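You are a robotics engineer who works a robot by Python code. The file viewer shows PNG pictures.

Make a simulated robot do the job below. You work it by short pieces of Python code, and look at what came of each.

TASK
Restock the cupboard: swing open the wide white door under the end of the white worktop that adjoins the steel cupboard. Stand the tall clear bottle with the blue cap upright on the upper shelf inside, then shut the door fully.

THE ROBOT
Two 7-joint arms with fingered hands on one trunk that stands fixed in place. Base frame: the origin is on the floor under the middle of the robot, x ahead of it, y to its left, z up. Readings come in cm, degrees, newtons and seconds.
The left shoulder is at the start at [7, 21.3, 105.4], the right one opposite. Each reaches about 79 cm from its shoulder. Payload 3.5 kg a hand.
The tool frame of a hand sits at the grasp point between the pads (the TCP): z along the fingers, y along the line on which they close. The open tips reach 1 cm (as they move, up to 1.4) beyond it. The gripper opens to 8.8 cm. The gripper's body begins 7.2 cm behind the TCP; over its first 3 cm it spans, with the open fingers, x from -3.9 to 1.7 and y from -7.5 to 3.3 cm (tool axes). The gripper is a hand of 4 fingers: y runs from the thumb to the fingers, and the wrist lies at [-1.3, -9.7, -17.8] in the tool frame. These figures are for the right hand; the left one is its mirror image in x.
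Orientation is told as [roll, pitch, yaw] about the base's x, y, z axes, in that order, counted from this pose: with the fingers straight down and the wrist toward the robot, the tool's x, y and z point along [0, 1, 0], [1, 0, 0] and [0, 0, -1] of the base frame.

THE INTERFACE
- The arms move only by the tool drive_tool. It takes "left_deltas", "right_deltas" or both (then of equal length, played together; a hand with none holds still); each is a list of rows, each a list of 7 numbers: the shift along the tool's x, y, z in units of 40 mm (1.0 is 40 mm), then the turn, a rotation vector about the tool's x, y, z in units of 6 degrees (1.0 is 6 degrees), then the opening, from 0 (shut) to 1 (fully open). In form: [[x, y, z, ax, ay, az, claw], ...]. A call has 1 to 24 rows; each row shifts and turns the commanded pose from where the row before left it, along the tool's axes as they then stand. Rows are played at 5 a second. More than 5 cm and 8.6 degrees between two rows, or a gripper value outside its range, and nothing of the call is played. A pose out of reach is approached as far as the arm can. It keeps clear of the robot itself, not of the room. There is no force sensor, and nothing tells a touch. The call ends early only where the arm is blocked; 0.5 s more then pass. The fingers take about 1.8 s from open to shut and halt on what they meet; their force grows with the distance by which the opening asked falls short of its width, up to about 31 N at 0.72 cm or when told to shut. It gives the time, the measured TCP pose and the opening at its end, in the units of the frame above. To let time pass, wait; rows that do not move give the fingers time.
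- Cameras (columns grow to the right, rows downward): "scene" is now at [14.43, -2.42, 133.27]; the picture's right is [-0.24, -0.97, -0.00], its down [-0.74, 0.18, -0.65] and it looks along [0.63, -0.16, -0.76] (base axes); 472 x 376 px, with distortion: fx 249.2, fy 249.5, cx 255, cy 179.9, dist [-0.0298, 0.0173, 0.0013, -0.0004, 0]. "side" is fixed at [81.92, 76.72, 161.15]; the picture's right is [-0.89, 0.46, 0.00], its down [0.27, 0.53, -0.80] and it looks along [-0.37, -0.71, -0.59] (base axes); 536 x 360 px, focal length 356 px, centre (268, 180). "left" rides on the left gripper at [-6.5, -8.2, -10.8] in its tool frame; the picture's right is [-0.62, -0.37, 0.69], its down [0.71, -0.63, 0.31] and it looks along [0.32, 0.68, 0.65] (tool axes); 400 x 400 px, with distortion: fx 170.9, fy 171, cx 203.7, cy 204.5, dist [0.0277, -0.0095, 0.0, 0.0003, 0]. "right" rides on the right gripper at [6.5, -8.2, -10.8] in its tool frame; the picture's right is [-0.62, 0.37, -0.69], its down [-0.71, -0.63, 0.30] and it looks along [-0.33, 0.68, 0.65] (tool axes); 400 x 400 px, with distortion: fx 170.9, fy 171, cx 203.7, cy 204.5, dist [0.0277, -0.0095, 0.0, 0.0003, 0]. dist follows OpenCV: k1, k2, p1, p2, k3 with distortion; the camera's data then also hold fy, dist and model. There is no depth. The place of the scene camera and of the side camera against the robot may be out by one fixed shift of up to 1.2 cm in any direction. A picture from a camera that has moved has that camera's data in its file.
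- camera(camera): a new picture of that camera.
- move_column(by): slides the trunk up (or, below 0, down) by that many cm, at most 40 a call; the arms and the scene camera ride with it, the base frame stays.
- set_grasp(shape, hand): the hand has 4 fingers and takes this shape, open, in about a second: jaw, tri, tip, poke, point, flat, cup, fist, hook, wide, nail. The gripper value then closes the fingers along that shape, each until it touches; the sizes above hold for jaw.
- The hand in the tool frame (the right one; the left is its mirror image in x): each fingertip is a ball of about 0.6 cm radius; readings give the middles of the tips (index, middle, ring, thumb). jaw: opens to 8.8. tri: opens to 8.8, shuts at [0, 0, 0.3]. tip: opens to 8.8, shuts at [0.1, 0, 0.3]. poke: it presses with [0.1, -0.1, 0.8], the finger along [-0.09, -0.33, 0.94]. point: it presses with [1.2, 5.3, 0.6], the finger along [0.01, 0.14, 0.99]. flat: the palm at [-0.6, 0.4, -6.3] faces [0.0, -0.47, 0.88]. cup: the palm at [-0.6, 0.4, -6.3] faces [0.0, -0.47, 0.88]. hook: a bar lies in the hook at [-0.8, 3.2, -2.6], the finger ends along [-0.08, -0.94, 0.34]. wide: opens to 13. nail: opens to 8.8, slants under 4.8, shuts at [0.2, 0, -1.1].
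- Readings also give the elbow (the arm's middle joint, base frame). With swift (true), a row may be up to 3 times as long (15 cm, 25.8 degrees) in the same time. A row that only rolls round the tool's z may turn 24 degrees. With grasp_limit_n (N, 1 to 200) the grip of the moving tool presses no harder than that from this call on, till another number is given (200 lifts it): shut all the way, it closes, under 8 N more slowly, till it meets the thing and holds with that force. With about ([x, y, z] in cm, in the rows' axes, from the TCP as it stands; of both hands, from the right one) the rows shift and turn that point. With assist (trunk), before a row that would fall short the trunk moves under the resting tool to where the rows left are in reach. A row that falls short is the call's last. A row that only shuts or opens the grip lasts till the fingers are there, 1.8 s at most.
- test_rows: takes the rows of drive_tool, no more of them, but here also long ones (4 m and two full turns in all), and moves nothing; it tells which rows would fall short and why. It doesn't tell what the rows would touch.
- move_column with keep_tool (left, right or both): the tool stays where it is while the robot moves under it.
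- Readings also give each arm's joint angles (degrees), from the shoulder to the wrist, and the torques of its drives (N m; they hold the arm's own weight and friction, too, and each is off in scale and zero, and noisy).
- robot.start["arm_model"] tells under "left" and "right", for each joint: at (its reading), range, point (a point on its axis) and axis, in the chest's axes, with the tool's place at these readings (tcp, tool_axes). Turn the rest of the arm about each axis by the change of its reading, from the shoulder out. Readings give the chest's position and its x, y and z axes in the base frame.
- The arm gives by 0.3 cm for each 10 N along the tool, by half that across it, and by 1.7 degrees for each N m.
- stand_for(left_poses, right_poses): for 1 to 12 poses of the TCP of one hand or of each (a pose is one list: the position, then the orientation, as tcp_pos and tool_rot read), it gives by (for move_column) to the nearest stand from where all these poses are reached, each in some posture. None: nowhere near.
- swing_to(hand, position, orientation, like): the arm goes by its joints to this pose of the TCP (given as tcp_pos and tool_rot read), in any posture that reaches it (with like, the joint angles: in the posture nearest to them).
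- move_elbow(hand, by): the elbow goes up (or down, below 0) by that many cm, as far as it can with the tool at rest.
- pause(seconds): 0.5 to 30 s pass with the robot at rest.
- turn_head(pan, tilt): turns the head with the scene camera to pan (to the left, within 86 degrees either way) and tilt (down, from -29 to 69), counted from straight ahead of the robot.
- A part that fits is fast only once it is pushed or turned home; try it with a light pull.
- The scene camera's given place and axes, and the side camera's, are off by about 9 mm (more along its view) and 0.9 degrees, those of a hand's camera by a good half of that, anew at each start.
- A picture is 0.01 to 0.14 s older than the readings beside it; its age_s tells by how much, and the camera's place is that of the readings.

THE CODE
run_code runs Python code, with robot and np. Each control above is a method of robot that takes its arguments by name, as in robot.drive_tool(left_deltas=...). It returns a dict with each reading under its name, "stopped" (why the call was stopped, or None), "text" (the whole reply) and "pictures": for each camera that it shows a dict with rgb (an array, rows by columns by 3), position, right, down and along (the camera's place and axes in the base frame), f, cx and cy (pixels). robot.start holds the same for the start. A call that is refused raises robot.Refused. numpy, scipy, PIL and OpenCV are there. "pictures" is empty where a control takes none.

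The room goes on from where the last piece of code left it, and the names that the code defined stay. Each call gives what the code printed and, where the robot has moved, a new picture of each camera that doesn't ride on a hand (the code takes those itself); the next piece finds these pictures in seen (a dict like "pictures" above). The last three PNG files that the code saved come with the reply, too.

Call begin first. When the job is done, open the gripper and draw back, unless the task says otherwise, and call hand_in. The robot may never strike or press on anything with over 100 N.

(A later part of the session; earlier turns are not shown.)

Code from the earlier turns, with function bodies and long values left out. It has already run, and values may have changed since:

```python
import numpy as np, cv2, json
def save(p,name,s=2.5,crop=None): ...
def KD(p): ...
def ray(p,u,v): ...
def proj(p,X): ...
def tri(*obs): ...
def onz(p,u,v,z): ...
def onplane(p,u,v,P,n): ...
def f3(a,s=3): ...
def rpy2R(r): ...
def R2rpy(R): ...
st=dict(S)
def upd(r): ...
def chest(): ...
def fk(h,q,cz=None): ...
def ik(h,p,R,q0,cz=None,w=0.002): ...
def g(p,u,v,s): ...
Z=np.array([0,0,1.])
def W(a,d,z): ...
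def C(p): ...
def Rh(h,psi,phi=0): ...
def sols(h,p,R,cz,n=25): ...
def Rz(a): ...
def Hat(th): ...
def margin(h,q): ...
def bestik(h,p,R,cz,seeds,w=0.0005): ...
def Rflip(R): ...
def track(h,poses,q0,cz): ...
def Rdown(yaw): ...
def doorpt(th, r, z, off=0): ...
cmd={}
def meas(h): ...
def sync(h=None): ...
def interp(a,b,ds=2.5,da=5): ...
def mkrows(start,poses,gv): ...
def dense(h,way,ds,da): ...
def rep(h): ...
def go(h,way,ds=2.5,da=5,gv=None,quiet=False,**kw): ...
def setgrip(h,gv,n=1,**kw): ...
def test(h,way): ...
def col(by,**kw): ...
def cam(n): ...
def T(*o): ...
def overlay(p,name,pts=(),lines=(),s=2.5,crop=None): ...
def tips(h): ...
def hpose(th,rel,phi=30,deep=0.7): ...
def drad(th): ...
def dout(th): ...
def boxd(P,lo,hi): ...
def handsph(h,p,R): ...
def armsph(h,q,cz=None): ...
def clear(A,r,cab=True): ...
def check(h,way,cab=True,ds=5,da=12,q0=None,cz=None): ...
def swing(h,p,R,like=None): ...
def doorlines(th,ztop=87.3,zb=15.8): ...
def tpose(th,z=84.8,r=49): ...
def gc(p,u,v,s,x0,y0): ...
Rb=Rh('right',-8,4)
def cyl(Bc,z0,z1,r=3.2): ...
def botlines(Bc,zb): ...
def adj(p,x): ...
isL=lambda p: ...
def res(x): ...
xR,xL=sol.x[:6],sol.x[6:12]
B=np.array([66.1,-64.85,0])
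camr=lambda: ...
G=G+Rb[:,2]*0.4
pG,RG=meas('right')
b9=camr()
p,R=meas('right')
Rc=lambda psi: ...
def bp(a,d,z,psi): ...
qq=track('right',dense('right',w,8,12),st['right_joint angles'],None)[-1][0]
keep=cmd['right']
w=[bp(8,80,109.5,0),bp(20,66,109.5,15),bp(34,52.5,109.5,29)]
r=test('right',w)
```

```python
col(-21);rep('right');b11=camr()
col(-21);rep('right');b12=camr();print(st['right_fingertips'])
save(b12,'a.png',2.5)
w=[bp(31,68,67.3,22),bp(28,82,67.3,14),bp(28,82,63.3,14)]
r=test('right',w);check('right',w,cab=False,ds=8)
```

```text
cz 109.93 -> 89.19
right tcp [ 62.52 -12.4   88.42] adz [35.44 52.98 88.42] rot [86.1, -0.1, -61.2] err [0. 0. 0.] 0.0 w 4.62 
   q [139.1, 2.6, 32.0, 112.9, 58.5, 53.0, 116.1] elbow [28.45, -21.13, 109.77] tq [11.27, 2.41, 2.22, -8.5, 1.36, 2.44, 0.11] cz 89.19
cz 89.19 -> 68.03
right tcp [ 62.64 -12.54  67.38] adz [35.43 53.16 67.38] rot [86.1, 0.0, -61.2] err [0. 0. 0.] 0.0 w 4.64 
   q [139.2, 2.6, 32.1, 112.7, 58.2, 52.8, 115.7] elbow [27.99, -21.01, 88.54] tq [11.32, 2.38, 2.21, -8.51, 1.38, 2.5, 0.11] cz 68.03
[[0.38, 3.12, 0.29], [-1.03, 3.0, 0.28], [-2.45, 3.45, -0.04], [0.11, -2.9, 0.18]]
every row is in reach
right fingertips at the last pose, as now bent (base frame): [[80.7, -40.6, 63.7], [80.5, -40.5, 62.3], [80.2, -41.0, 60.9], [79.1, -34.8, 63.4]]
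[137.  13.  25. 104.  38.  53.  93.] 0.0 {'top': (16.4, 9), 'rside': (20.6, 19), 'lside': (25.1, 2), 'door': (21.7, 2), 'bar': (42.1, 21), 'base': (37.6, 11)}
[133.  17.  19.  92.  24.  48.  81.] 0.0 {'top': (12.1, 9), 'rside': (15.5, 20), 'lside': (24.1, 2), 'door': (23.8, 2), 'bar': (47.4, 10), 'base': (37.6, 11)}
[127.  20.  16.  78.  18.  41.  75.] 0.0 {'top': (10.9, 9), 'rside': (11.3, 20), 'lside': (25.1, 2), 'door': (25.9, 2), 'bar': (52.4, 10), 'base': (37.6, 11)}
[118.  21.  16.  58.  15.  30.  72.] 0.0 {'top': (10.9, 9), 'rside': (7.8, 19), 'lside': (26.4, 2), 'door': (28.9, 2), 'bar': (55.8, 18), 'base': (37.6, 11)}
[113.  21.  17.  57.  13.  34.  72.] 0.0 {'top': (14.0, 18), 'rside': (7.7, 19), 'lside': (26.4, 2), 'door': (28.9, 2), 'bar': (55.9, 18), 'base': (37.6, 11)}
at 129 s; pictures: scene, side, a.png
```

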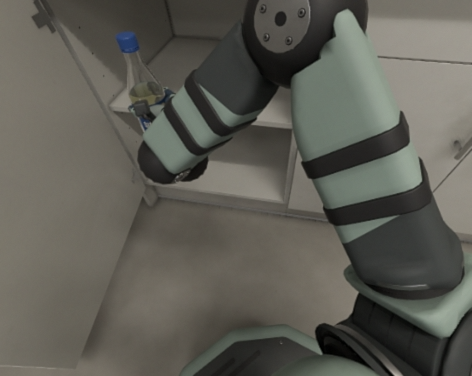

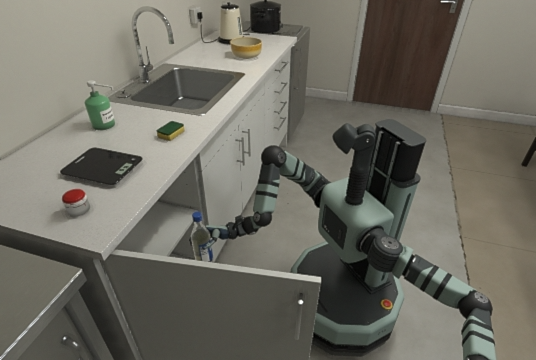

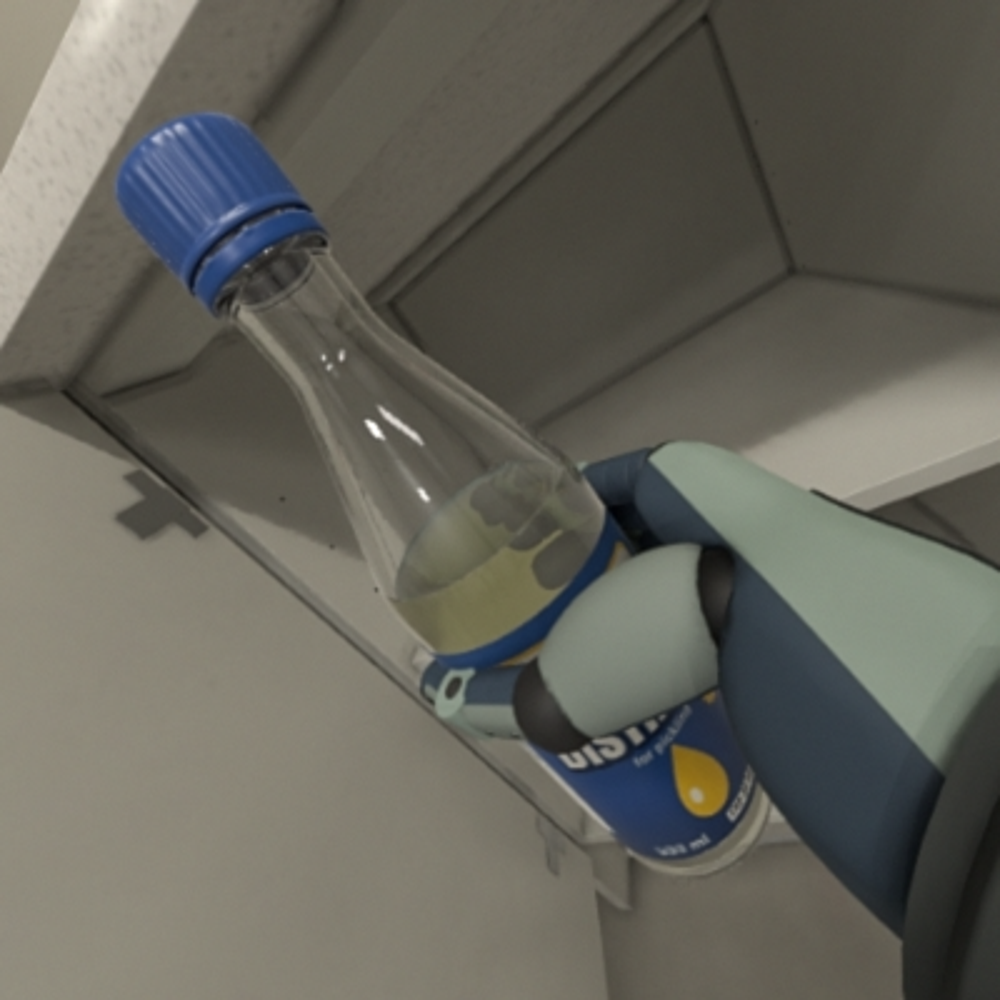

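```python
upd(robot.turn_head(pan=-20,tilt=32))
ok=go('right',[bp(31.5,65,67.3,23)],ds=1.5,da=3);b13=camr();s1=cam('scene')
def shelflines(z=52.4): return [(W(4.3,70.8,z),W(60,70.8,z)),(W(4.3,70.8,z),W(4.3,124,z)),(W(60,70.8,z),W(60,124,z))]
overlay(b13,'a.png',lines=shelflines());overlay(s1,'b.png',lines=shelflines(),s=2.5)
print(clear(*armsph('right',st['right_joint angles']),False))
```

```text
right tcp [ 70.11 -22.99  67.25] adz [33.32 65.83 67.25] rot [85.8, -0.4, -66.7] err [ 0.22 -0.   -0.05] 0.5 w 4.6 
   q [136.7, 9.6, 15.3, 98.1, 28.9, 48.3, 92.4] elbow [29.12, -25.26, 87.42] tq [13.13, -1.28, 2.47, -9.86, 0.3, 2.83, 0.12] cz 68.03
{'top': (13.5, 9), 'rside': (18.3, 20), 'lside': (24.2, 2), 'door': (22.9, 2), 'bar': (45.1, 21), 'base': (37.6, 11)}
at 133 s; pictures: scene, side, a.png, b.png
```

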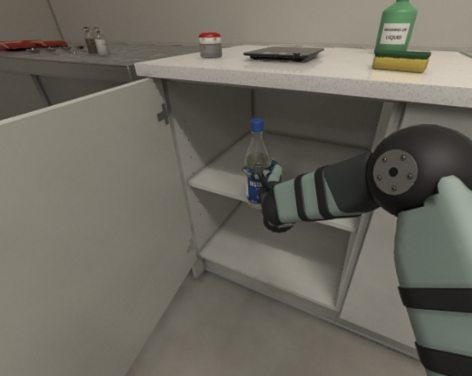

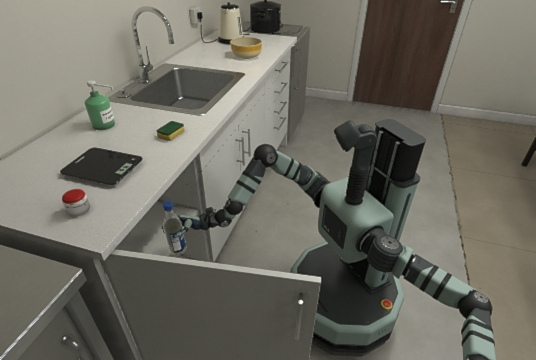

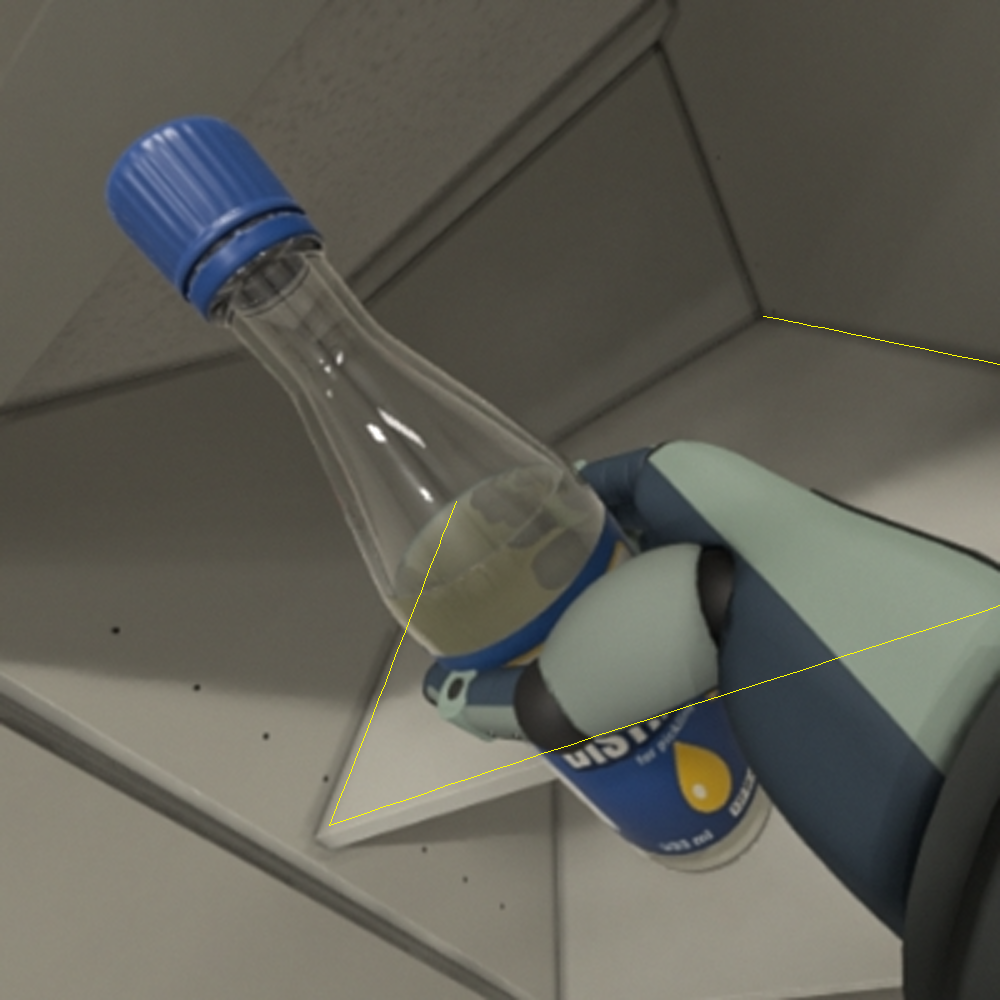

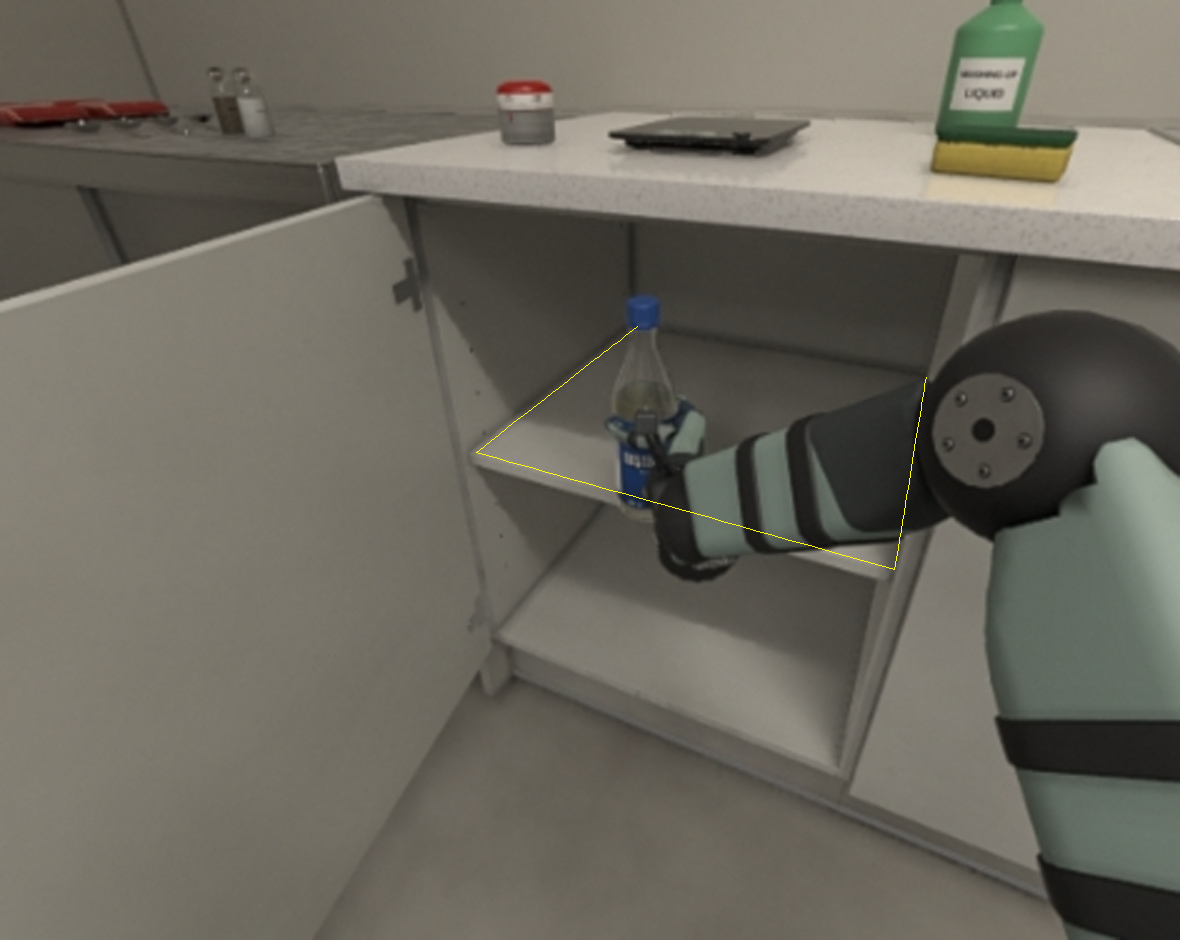

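```python
ok=go('right',[bp(30,74,67.3,18),bp(28,82.5,67.3,14)],ds=1.5,da=3)
print(clear(*armsph('right',st['right_joint angles']),False))
if ok:
    go('right',[bp(28,82.5,64.8,14)],ds=0.6)
    t6=st['right_joint torques'][5]
    for z in np.arange(64.5,62.7,-0.25):
        go('right',[bp(28,82.5,z,14)],quiet=True)
        print(round(z,2),st['right_tcp_pos'],st['right_tool_rot'],st['right_joint torques'])
        if st['right_joint torques'][5]<1.25: break
b14=camr();s2=cam('scene');save(b14,'a.png',2.5);save(s2,'b.png',6,crop=(200,80,380,230))
```

```text
right tcp [ 79.74 -38.08  67.26] adz [29.46 83.31 67.26] rot [85.6, -0.2, -75.8] err [-0.14  0.02 -0.04] 0.5 w 4.6 
   q [119.0, 15.2, 5.7, 57.5, 14.3, 27.5, 82.2] elbow [33.51, -29.02, 79.19] tq [16.0, -3.67, 1.12, -12.13, -0.24, 2.84, 0.12] cz 67.91
{'top': (10.6, 9), 'rside': (8.5, 20), 'lside': (26.3, 2), 'door': (28.9, 2), 'bar': (54.2, 15), 'base': (37.5, 11)}
right tcp [ 79.93 -37.94  64.83] adz [29.69 83.35 64.83] rot [85.7, -0.1, -75.9] err [0.05 0.16 0.03] 0.3 w 4.6 
   q [116.0, 15.3, 6.2, 56.9, 14.1, 29.8, 82.7] elbow [33.66, -28.9, 77.64] tq [16.13, -3.07, 0.92, -12.12, -0.35, 2.68, 0.06] cz 67.91
64.5 [79.94, -37.99, 64.57] [85.7, -0.1, -75.9] [15.7, -2.49, 0.98, -12.35, -0.38, 2.82, 0.08]
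64.25 [79.93, -37.96, 64.26] [85.7, -0.1, -75.9] [16.05, -2.63, 0.96, -12.12, -0.33, 2.72, 0.08]
64.0 [79.95, -38.1, 64.01] [85.6, -0.1, -76.0] [15.54, -2.3, 0.97, -12.59, -0.44, 2.82, 0.09]
63.75 [80.0, -37.88, 63.77] [85.7, -0.1, -76.0] [15.56, -3.41, 1.09, -12.57, -0.2, 2.62, 0.08]
63.5 [80.0, -38.02, 63.61] [85.7, -0.1, -76.0] [16.14, -3.3, 0.62, -12.31, -0.11, 2.67, 0.11]
63.25 [80.08, -37.94, 63.51] [85.7, -0.2, -76.0] [14.72, -2.78, 0.72, -11.16, -0.25, 2.27, 0.02]
63.0 [80.04, -37.95, 63.46] [85.8, -0.3, -75.8] [13.03, -2.11, 0.65, -9.44, -0.34, 1.46, -0.01]
62.75 [79.96, -38.03, 63.4] [86.0, -0.4, -75.9] [10.73, -2.08, 0.59, -6.5, -0.37, 0.21, -0.08]
at 142 s; pictures: scene, side, a.png, b.png
```

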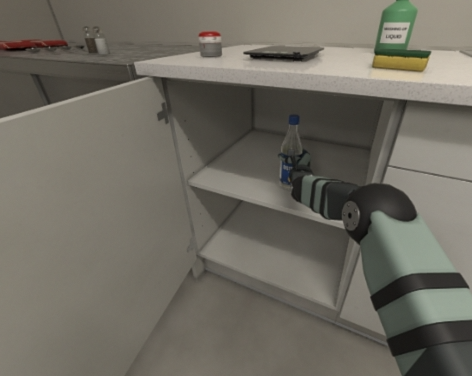

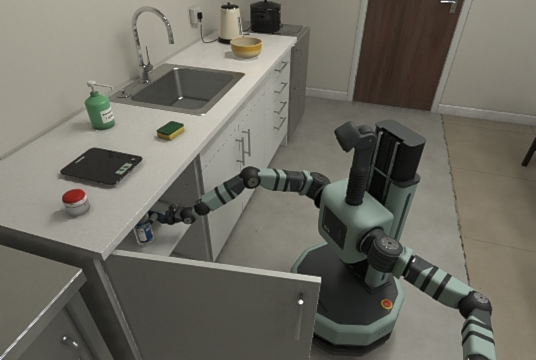

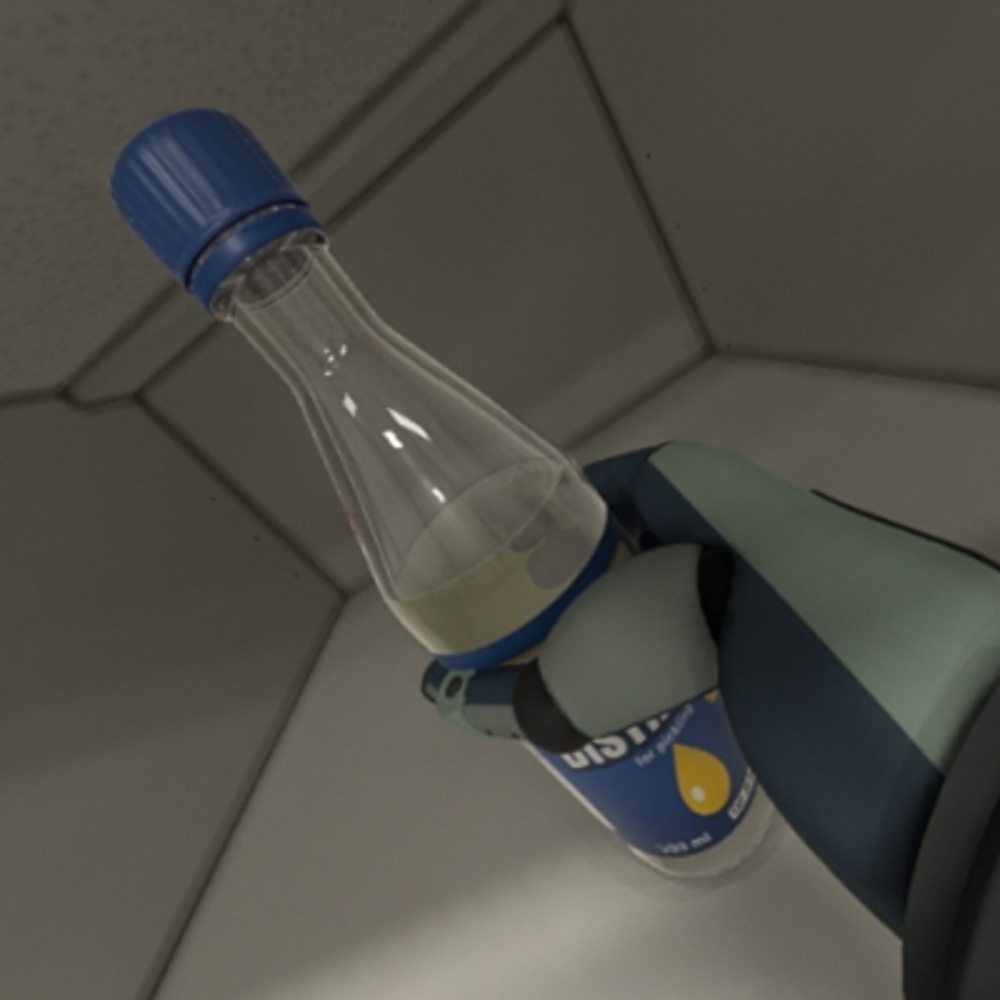

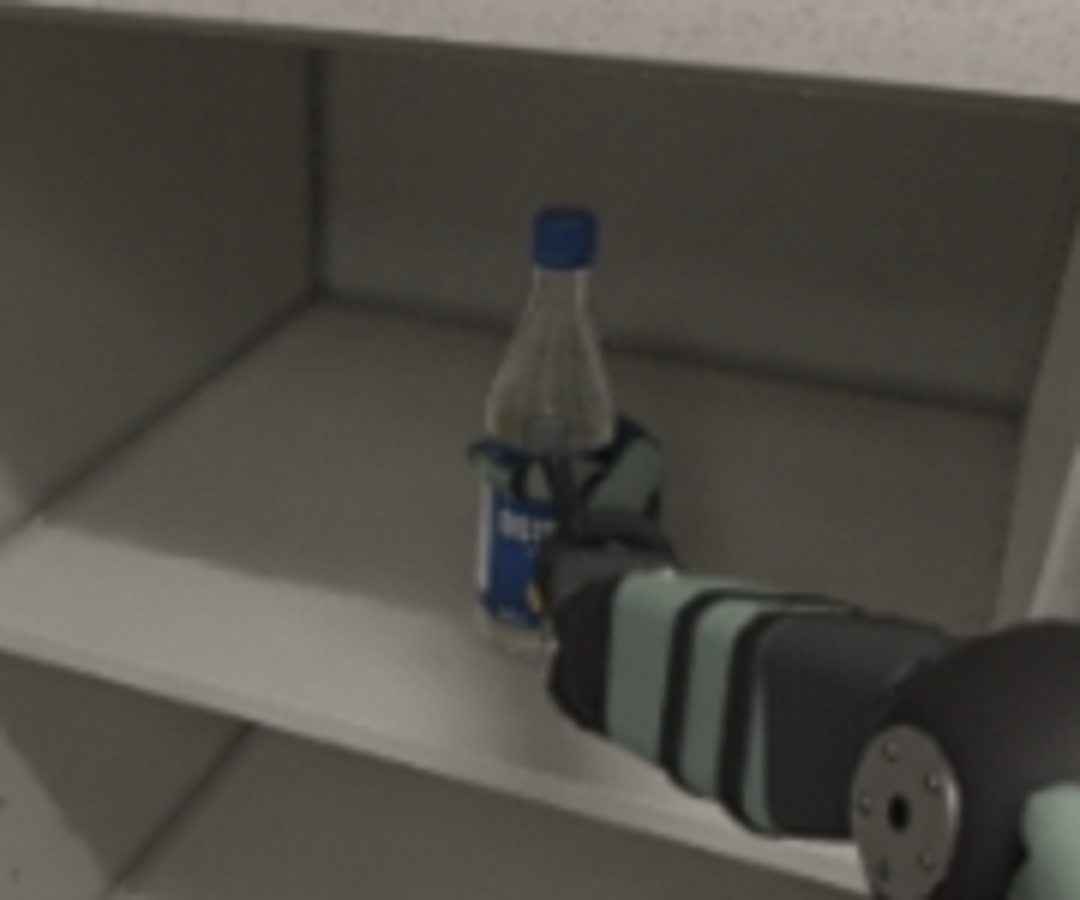

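```python
go('right',[bp(28,82.5,62.95,14)],quiet=True)
for gv in(0.38,0.45,0.52,0.6,0.75,1.0): setgrip('right',gv)
upd(robot.pause(seconds=1));rep('right')
b15=camr();s3=cam('scene');save(b15,'a.png',2);save(s3,'b.png',6,crop=(200,80,380,230))
p,R=cmd['right'];hz=R[:,2]*[1,1,0]
wout=[(p-hz*7.5+Z*1,R),bp(27,66,66,20),bp(33,52,67,29)]
r=test('right',wout);check('right',wout,cab=False,ds=5)
```

```text
width 4.95 tips [[0.45, 3.33, 0.15], [-0.93, 3.14, 0.3], [-2.23, 3.5, -0.07], [0.2, -3.17, 0.26]]
width 5.3 tips [[0.53, 3.26, 0.33], [-0.93, 3.3, 0.32], [-2.31, 3.38, 0.07], [-0.04, -3.42, 0.18]]
width 6.65 tips [[0.51, 4.01, 0.29], [-0.94, 3.95, 0.3], [-2.29, 3.94, -0.01], [0.0, -4.06, 0.17]]
width 7.59 tips [[0.46, 4.51, 0.35], [-0.96, 4.57, 0.25], [-2.28, 4.45, -0.02], [-0.02, -4.62, 0.17]]
width 9.58 tips [[0.45, 5.13, 0.18], [-0.9, 5.4, 0.12], [-2.32, 5.46, -0.23], [0.04, -5.49, -0.28]]
width 12.93 tips [[0.49, 7.03, -1.31], [-0.9, 7.09, -1.12], [-2.3, 7.04, -1.42], [0.03, -7.03, -1.27]]
right tcp [ 80.02 -38.07  62.95] adz [29.66 83.5  62.95] rot [85.9, 0.0, -75.9] err [0.14 0.03 0.  ] 0.1 w 12.94 
   q [113.5, 14.7, 5.2, 55.5, 13.7, 30.7, 84.6] elbow [34.39, -28.26, 76.55] tq [12.21, -2.04, 0.42, -7.66, -0.06, 0.86, -0.06] cz 67.72
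every row is in reach
right fingertips at the last pose, as now bent (base frame): [[64.1, -19.3, 67.6], [64.2, -19.3, 66.2], [63.8, -19.5, 64.8], [57.1, -6.9, 67.1]]
[121.  18.   4.  70.  12.  38.  83.] 0.0 {'top': (13.0, 18), 'rside': (6.6, 20), 'lside': (29.6, 2), 'door': (31.5, 2), 'bar': (56.0, 14), 'base': (37.3, 11)}
[128.  21.   2.  82.  10.  44.  81.] 0.0 {'top': (12.3, 18), 'rside': (5.2, 10), 'lside': (32.8, 2), 'door': (34.1, 2), 'bar': (57.7, 14), 'base': (37.3, 11)}
[132.  21.   6.  91.  15.  48.  80.] 0.0 {'top': (12.9, 18), 'rside': (8.5, 21), 'lside': (31.1, 2), 'door': (31.8, 2), 'bar': (55.4, 10), 'base': (37.3, 11)}
[135.  22.  13.  98.  21.  52.  80.] 0.0 {'top': (13.4, 9), 'rside': (11.4, 8), 'lside': (29.4, 2), 'door': (29.6, 2), 'bar': (51.7, 10), 'base': (37.3, 11)}
[136.  24.  22. 104.  30.  56.  81.] 0.0 {'top': (14.2, 9), 'rside': (14.5, 8), 'lside': (28.2, 2), 'door': (27.4, 2), 'bar': (48.1, 21), 'base': (37.3, 11)}
[135.  26.  31. 107.  38.  59.  81.] 0.0 {'top': (14.7, 15), 'rside': (16.5, 5), 'lside': (27.7, 2), 'door': (25.6, 2), 'bar': (45.4, 21), 'base': (37.3, 11)}
[132.  27.  40. 110.  48.  61.  85.] 0.0 {'top': (14.4, 15), 'rside': (18.2, 15), 'lside': (27.7, 2), 'door': (23.8, 2), 'bar': (42.7, 21), 'base': (37.3, 11)}
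[133.  20.  41. 112.  58.  60.  98.] 0.0 {'top': (16.2, 15), 'rside': (20.1, 15), 'lside': (27.5, 0), 'door': (22.1, 2), 'bar': (40.1, 21), 'base': (37.3, 11)}
[138.   6.  35. 114.  62.  55. 116.] 0.0 {'top': (19.5, 4), 'rside': (24.6, 5), 'lside': (26.9, 0), 'door': (20.3, 2), 'bar': (37.2, 9), 'base': (37.3, 11)}
at 150 s; pictures: scene, side, a.png, b.png
```

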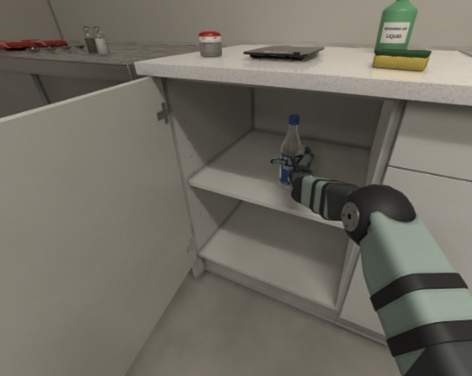

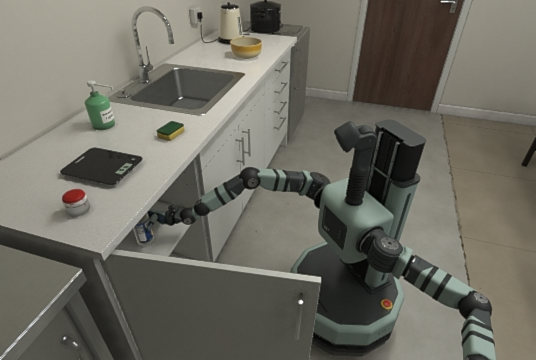

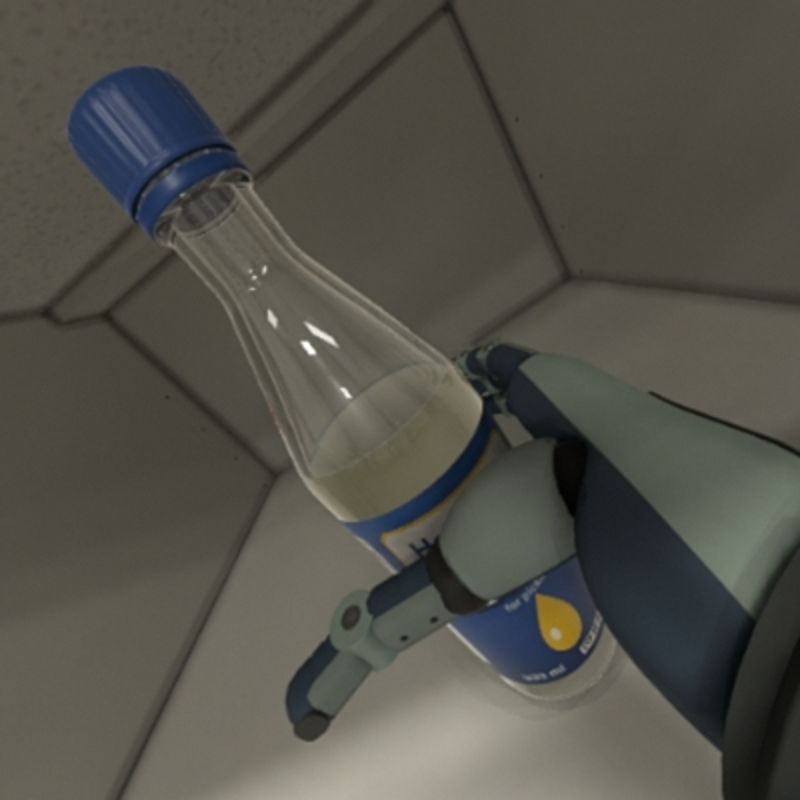

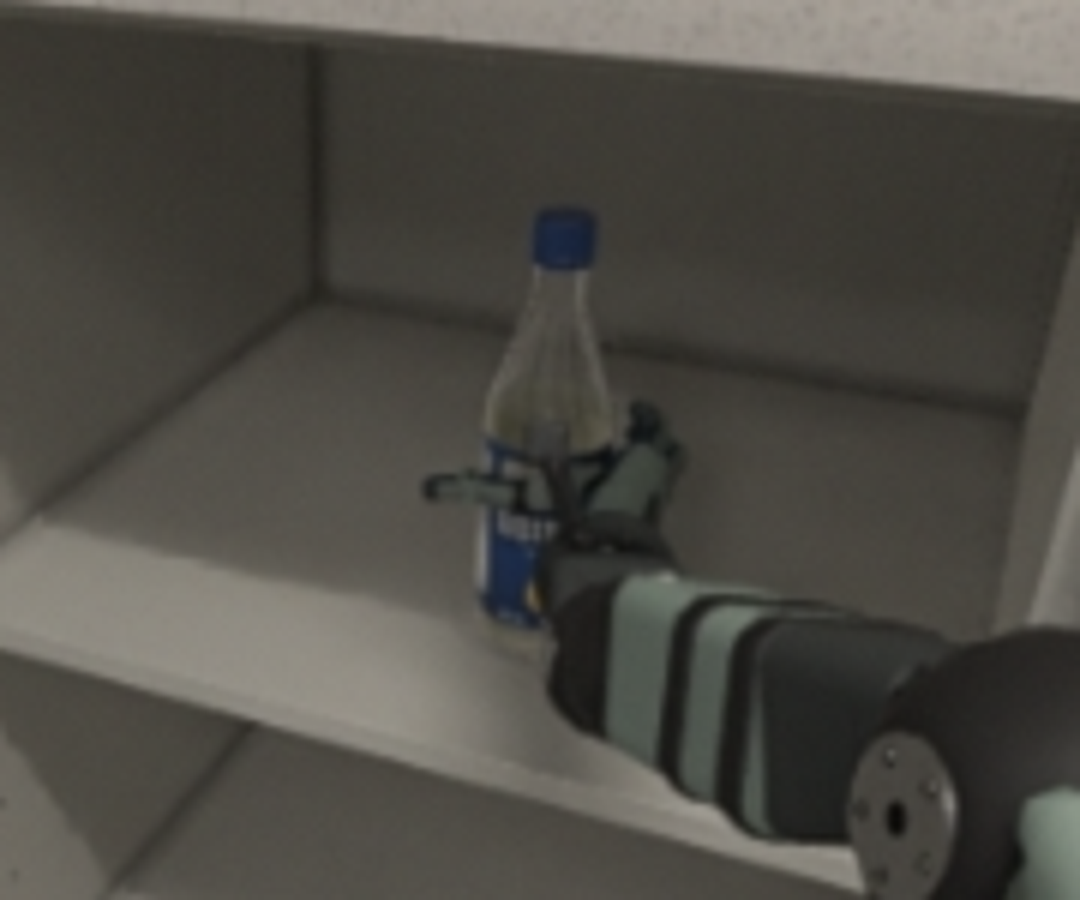

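```python
wout[0]=(p-hz*6.8-R[:,1]*0.4+Z*1,R)
ok=go('right',wout[:1],ds=1.2)
b16=camr()
if ok: go('right',[bp(26,66,66,20),bp(33,51,67,29)],ds=2,da=3)
b17=camr();s4=cam('scene')
Bn=W(28,82.4,0)
overlay(b16,'a.png',lines=botlines(Bn,52.1),s=2);overlay(b17,'b.png',lines=botlines(Bn,52.1)+shelflines(52.2),s=2.5)
```

```text
right tcp [ 73.27 -39.29  64.1 ] adz [24.03 79.59 64.1 ] rot [85.9, 0.0, -75.9] err [0.07 0.07 0.15] 0.1 w 12.94 
   q [127.6, 18.1, -0.4, 81.1, 11.8, 42.8, 85.5] elbow [30.82, -30.51, 82.93] tq [11.11, -3.54, 0.65, -6.56, -0.14, 0.92, -0.11] cz 67.81
right tcp [ 60.9  -11.67  67.16] adz [34.81 51.31 67.16] rot [85.6, 0.0, -61.1] err [-0.07  0.19  0.16] 0.4 w 12.94 
   q [137.6, 4.6, 37.5, 115.6, 67.2, 54.0, 119.5] elbow [28.53, -22.12, 88.44] tq [8.26, 2.58, 1.93, -4.46, 0.77, 0.81, -0.06] cz 67.77
at 156 s; pictures: scene, side, a.png, b.png
```

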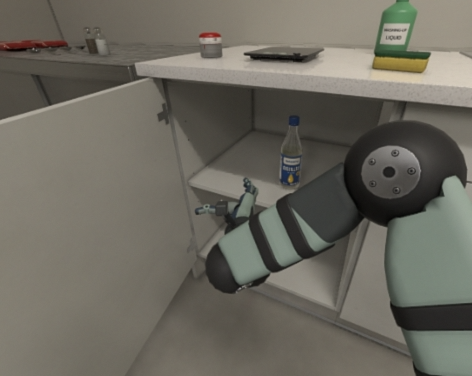

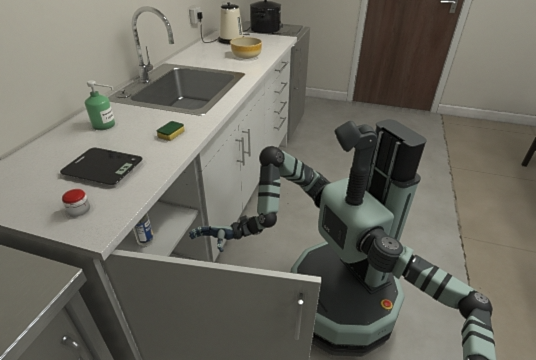

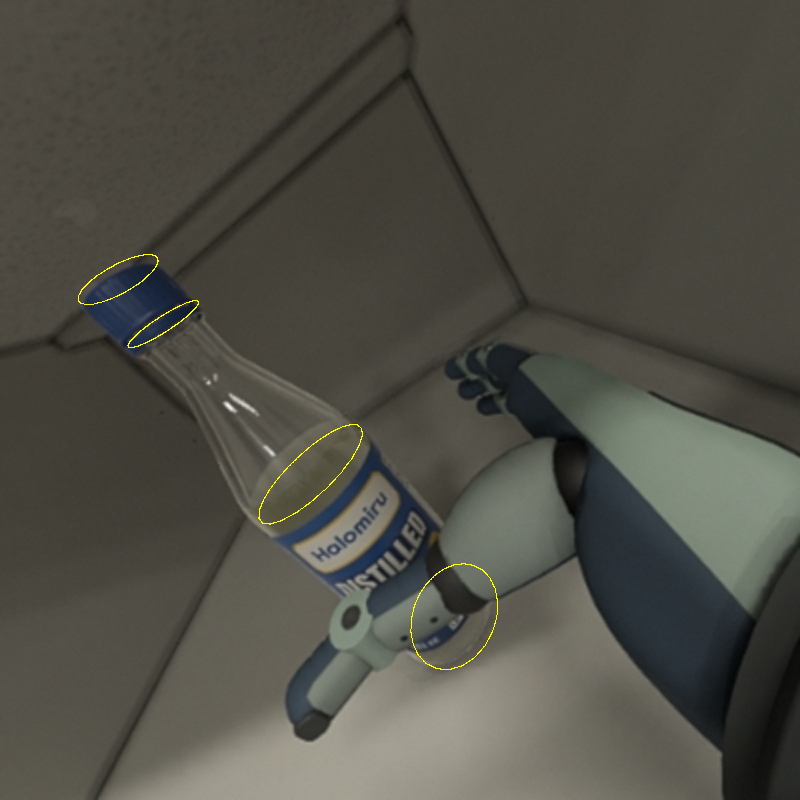

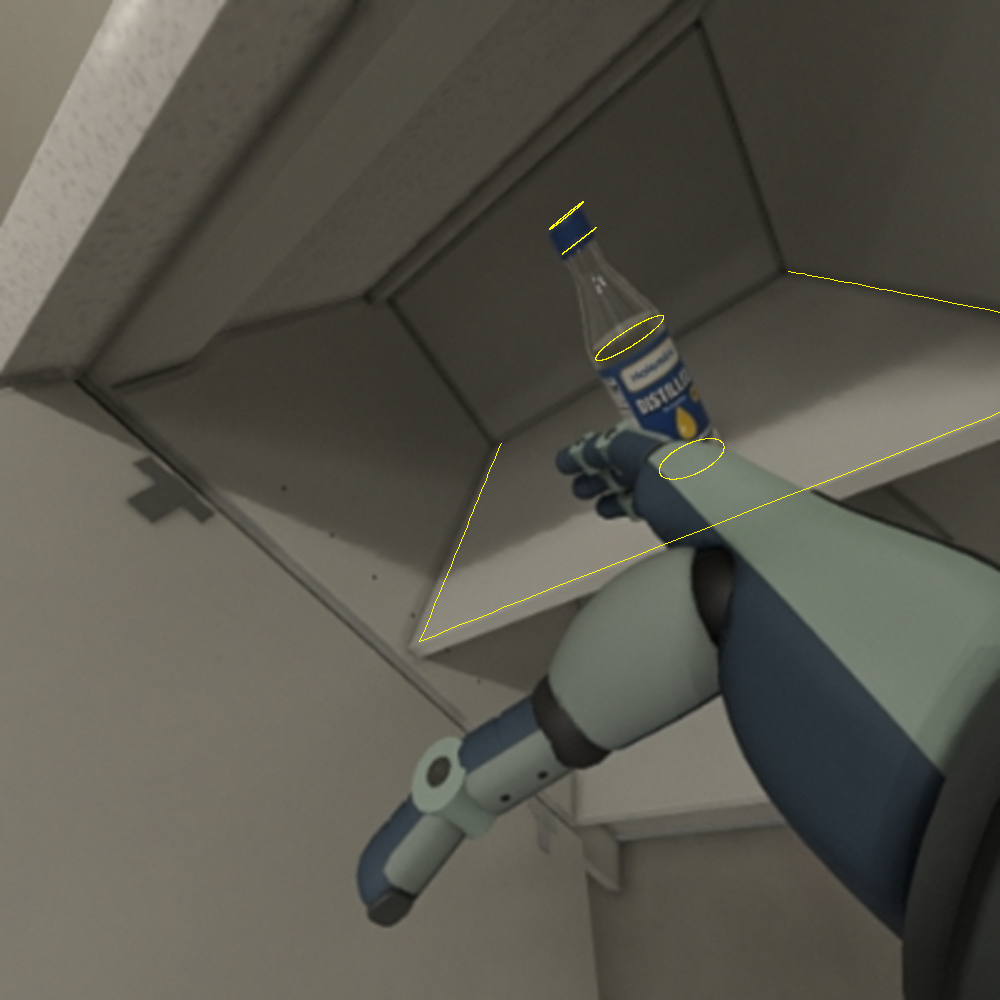

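```python
upd(robot.set_grasp(shape='jaw',hand='right'));setgrip('right',0.3)
print(clear(*armsph('right',st['right_joint angles'],89),False))
col(24);col(23.5)
upd(robot.turn_head(pan=-25,tilt=50))
w=[(np.array([58,-35,114.]),Rh('right',5,4)),(np.array([52,-56,114.]),Rh('right',-15,4))]
r=test('right',w)
if 'every row' in r['text']: go('right',w,ds=3,da=5)
doorth=83
wl=[(np.array([44,42,101.]),Rdown(-40)),(np.array([50,28,100.]),Rdown(-90)),tpose(83,95)]
r=test('left',wl+[tpose(83,85)]+[tpose(th,85) for th in np.arange(78,17,-5)]);check('left',wl,ds=10,da=20)
```

```text
width 2.59 tips [[0.51, 1.81, 0.33], [-0.89, 1.83, 0.34], [-2.28, 1.89, -0.05], [-0.05, -1.88, 0.23]]
{'top': (6.2, 0), 'rside': (25.4, 5), 'lside': (27.4, 0), 'door': (20.1, 2), 'bar': (36.6, 2), 'base': (58.6, 11)}
cz 67.77 -> 91.66
cz 91.66 -> 115.36
every row is in reach
right fingertips at the last pose, as now bent (base frame): [[52.0, -58.0, 114.4], [51.9, -58.0, 113.0], [51.6, -57.9, 111.6], [52.9, -54.3, 113.9]]
right tcp [ 52.24 -56.03 113.91] adz [ -2.68  76.56 113.91] rot [86.1, 0.1, -104.4] err [ 0.24 -0.03 -0.09] 0.6 w 2.62 
   q [151.3, 29.8, -13.2, 112.3, 45.3, 55.0, 108.7] elbow [21.45, -36.37, 136.44] tq [6.67, -9.51, 1.71, -5.08, 0.61, 0.72, -0.01] cz 115.46
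left hand would fall short: row 17 (row 17: joint 2 at its end (1 is at the shoulder); short by 0.7 cm and 1.0 degrees; no clear posture reaches the last pose from here; it does with the tool turned by [-5.0, -14.0, 0.0] degrees about the base axes; with assist the robot looks for a place from which the rows are in reach)
left fingertips at the last pose, as now bent (base frame): [[48.8, -30.3, 84.8], [50.1, -29.6, 84.8], [51.4, -29.1, 85.1], [46.0, -23.5, 84.9]]
[  73.  112.  107.   99.   57.  -26. -116.] 0.0 {'top': (71.9, 11), 'cab': (76.6, 11), 'door': (21.2, 0), 'bar': (24.4, 0), 'base': (77.6, 2)}
[  66.  101.  123.  100.   65.  -23. -113.] 0.0 {'top': (64.5, 0), 'cab': (68.8, 0), 'door': (15.6, 0), 'bar': (18.7, 0), 'base': (79.6, 2)}
[ 136.   84.   60.   95.   71.  -23. -112.] 0.0 {'top': (56.6, 0), 'cab': (61.0, 0), 'door': (14.0, 0), 'bar': (16.1, 0), 'base': (82.0, 2)}
[ 140.   72.   45.   93.   60.  -35. -117.] 0.0 {'top': (51.5, 1), 'cab': (55.9, 1), 'door': (12.4, 0), 'bar': (14.7, 1), 'base': (80.9, 0)}
[ 135.   60.   41.   89.   50.  -47. -123.] 0.0 {'top': (46.6, 1), 'cab': (51.1, 1), 'door': (11.8, 0), 'bar': (14.4, 0), 'base': (79.8, 0)}
[ 129.   46.   39.   81.   42.  -58. -130.] 0.0 {'top': (42.3, 1), 'cab': (46.8, 1), 'door': (11.5, 1), 'bar': (14.0, 2), 'base': (78.9, 0)}
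[ 124.   33.   27.   72.   25.  -73. -137.] 0.0 {'top': (41.0, 1), 'cab': (45.4, 1), 'door': (9.4, 1), 'bar': (11.6, 2), 'base': (76.3, 0)}
[ 117.   23.   18.   61.    4.  -84. -138.] 0.0 {'top': (40.2, 3), 'cab': (44.6, 1), 'door': (7.5, 0), 'bar': (10.1, 2), 'base': (73.9, 0)}
at 170 s; pictures: scene, side
```

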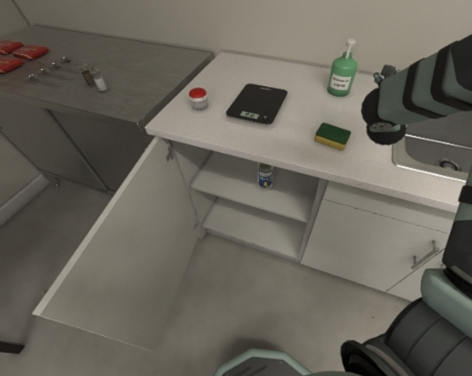

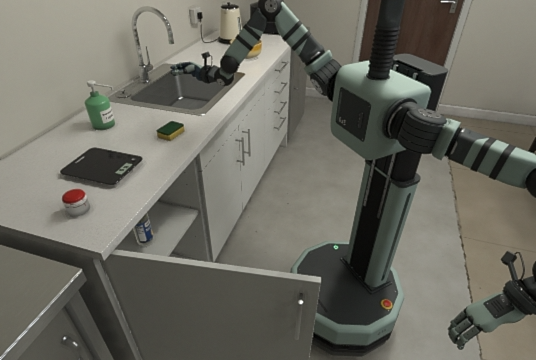

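```python
go('left',wl,ds=3,da=6,gv=0.8)
l8=adj(cam('left'),xL);overlay(l8,'a.png',tips('left'),doorlines(83,87.3),s=2.5)
```

```text
left tcp [52.29 25.65 95.21] adz [55.11 18.84 95.21] rot [0.1, 0.0, -128.0] err [-0.06  0.17  0.21] 0.1 w 6.92 
   q [116.6, 22.1, 23.8, 59.5, 33.8, -84.3, -162.3] elbow [32.97, 31.41, 125.3] tq [15.8, -1.66, 2.03, -3.91, -0.13, -0.29, 0.03] cz 115.4
at 177 s; pictures: scene, side, a.png
```

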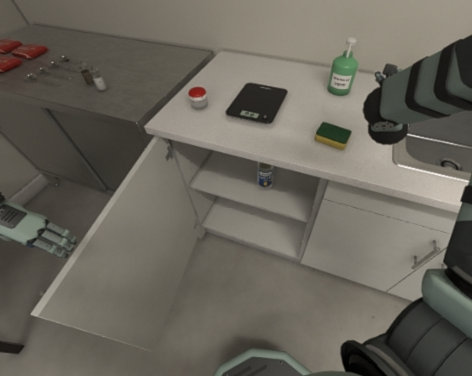

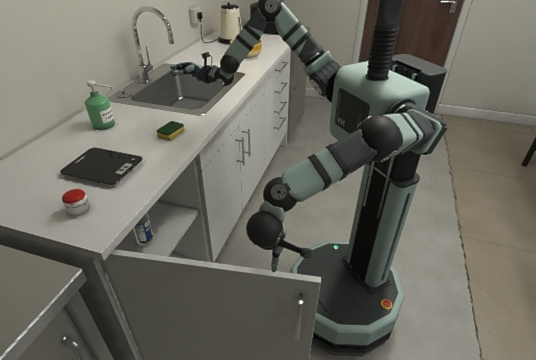

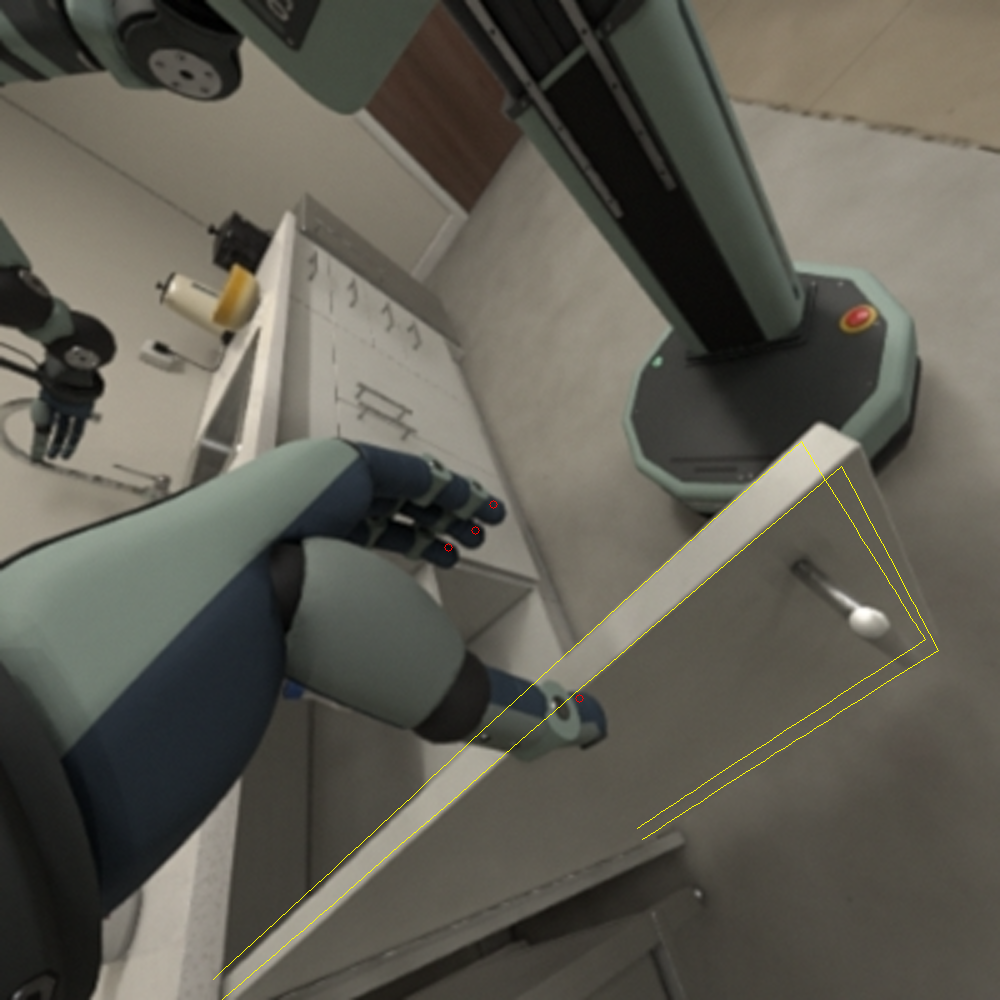

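```python
r=test('left',[tpose(83,85)]+[tpose(th,85) for th in np.r_[np.arange(78,22,-5),21]]+[tpose(21,94)])
if 'every row' in r['text']:
    ok=go('left',[tpose(83,85)],ds=1.5)
    setgrip('left',0.36)
    ths=np.r_[82.7,82.2,81.5,80.5,np.arange(79,54,-1.5)]
    ok=ok and go('left',[tpose(th,85) for th in np.r_[ths,54,53.3,53]],ds=2)
    ths=np.r_[52.7,52,np.arange(50.5,25,-1.5),24,23,22.3,21.7,21.3,21]
    if ok: go('left',[tpose(th,85) for th in ths[:12]]+[tpose(th,85) for th in ths[12:]],ds=2)
    print(st['left_fingertips'])
    l9=adj(cam('left'),xL);overlay(l9,'a.png',tips('left'),doorlines(21,87.3),s=2)
```

```text
every row is in reach
left fingertips at the last pose, as now bent (base frame): [[47.7, -28.5, 93.8], [48.9, -27.9, 93.8], [50.3, -27.4, 94.1], [44.7, -20.7, 94.0]]
left tcp [52.23 25.74 85.09] adz [55.13 18.73 85.09] rot [0.0, 0.0, -128.0] err [-0.12  0.26  0.09] 0.0 w 6.92 
   q [103.1, 22.8, 23.5, 55.4, 17.1, -77.1, -153.2] elbow [34.6, 31.78, 119.21] tq [16.61, -0.68, 1.93, -3.42, -0.12, -0.32, 0.03] cz 115.63
width 3.22 tips [[-0.51, 2.15, 0.36], [0.94, 2.07, 0.32], [2.34, 2.16, 0.01], [-0.07, -2.21, 0.24]]
left tcp [42.38  2.28 85.16] adz [31.58 28.35 85.16] rot [-0.1, 0.3, -97.9] err [-0.2   0.21  0.16] 0.3 w 3.26 
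   q [106.0, 25.2, 49.4, 103.4, 18.6, -18.9, -104.5] elbow [33.74, 31.98, 121.36] tq [13.56, -0.28, 5.0, -1.03, -0.75, -0.06, 0.07] cz 115.64
left tcp [ 46.33 -24.4   85.15] adz [15.51 50.01 85.15] rot [0.0, 0.2, -66.3] err [-0.17  0.26  0.15] 0.4 w 3.29 
   q [95.0, -20.3, 62.5, 61.8, 31.0, -3.5, -65.1] elbow [33.86, 8.52, 116.56] tq [13.15, 0.38, 4.1, -2.96, -0.85, 0.07, 0.05] cz 115.71
[[-0.51, 2.15, 0.36], [0.88, 2.23, 0.34], [2.34, 2.16, 0.01], [0.0, -2.33, 0.35]]
at 192 s; pictures: scene, side, a.png
```

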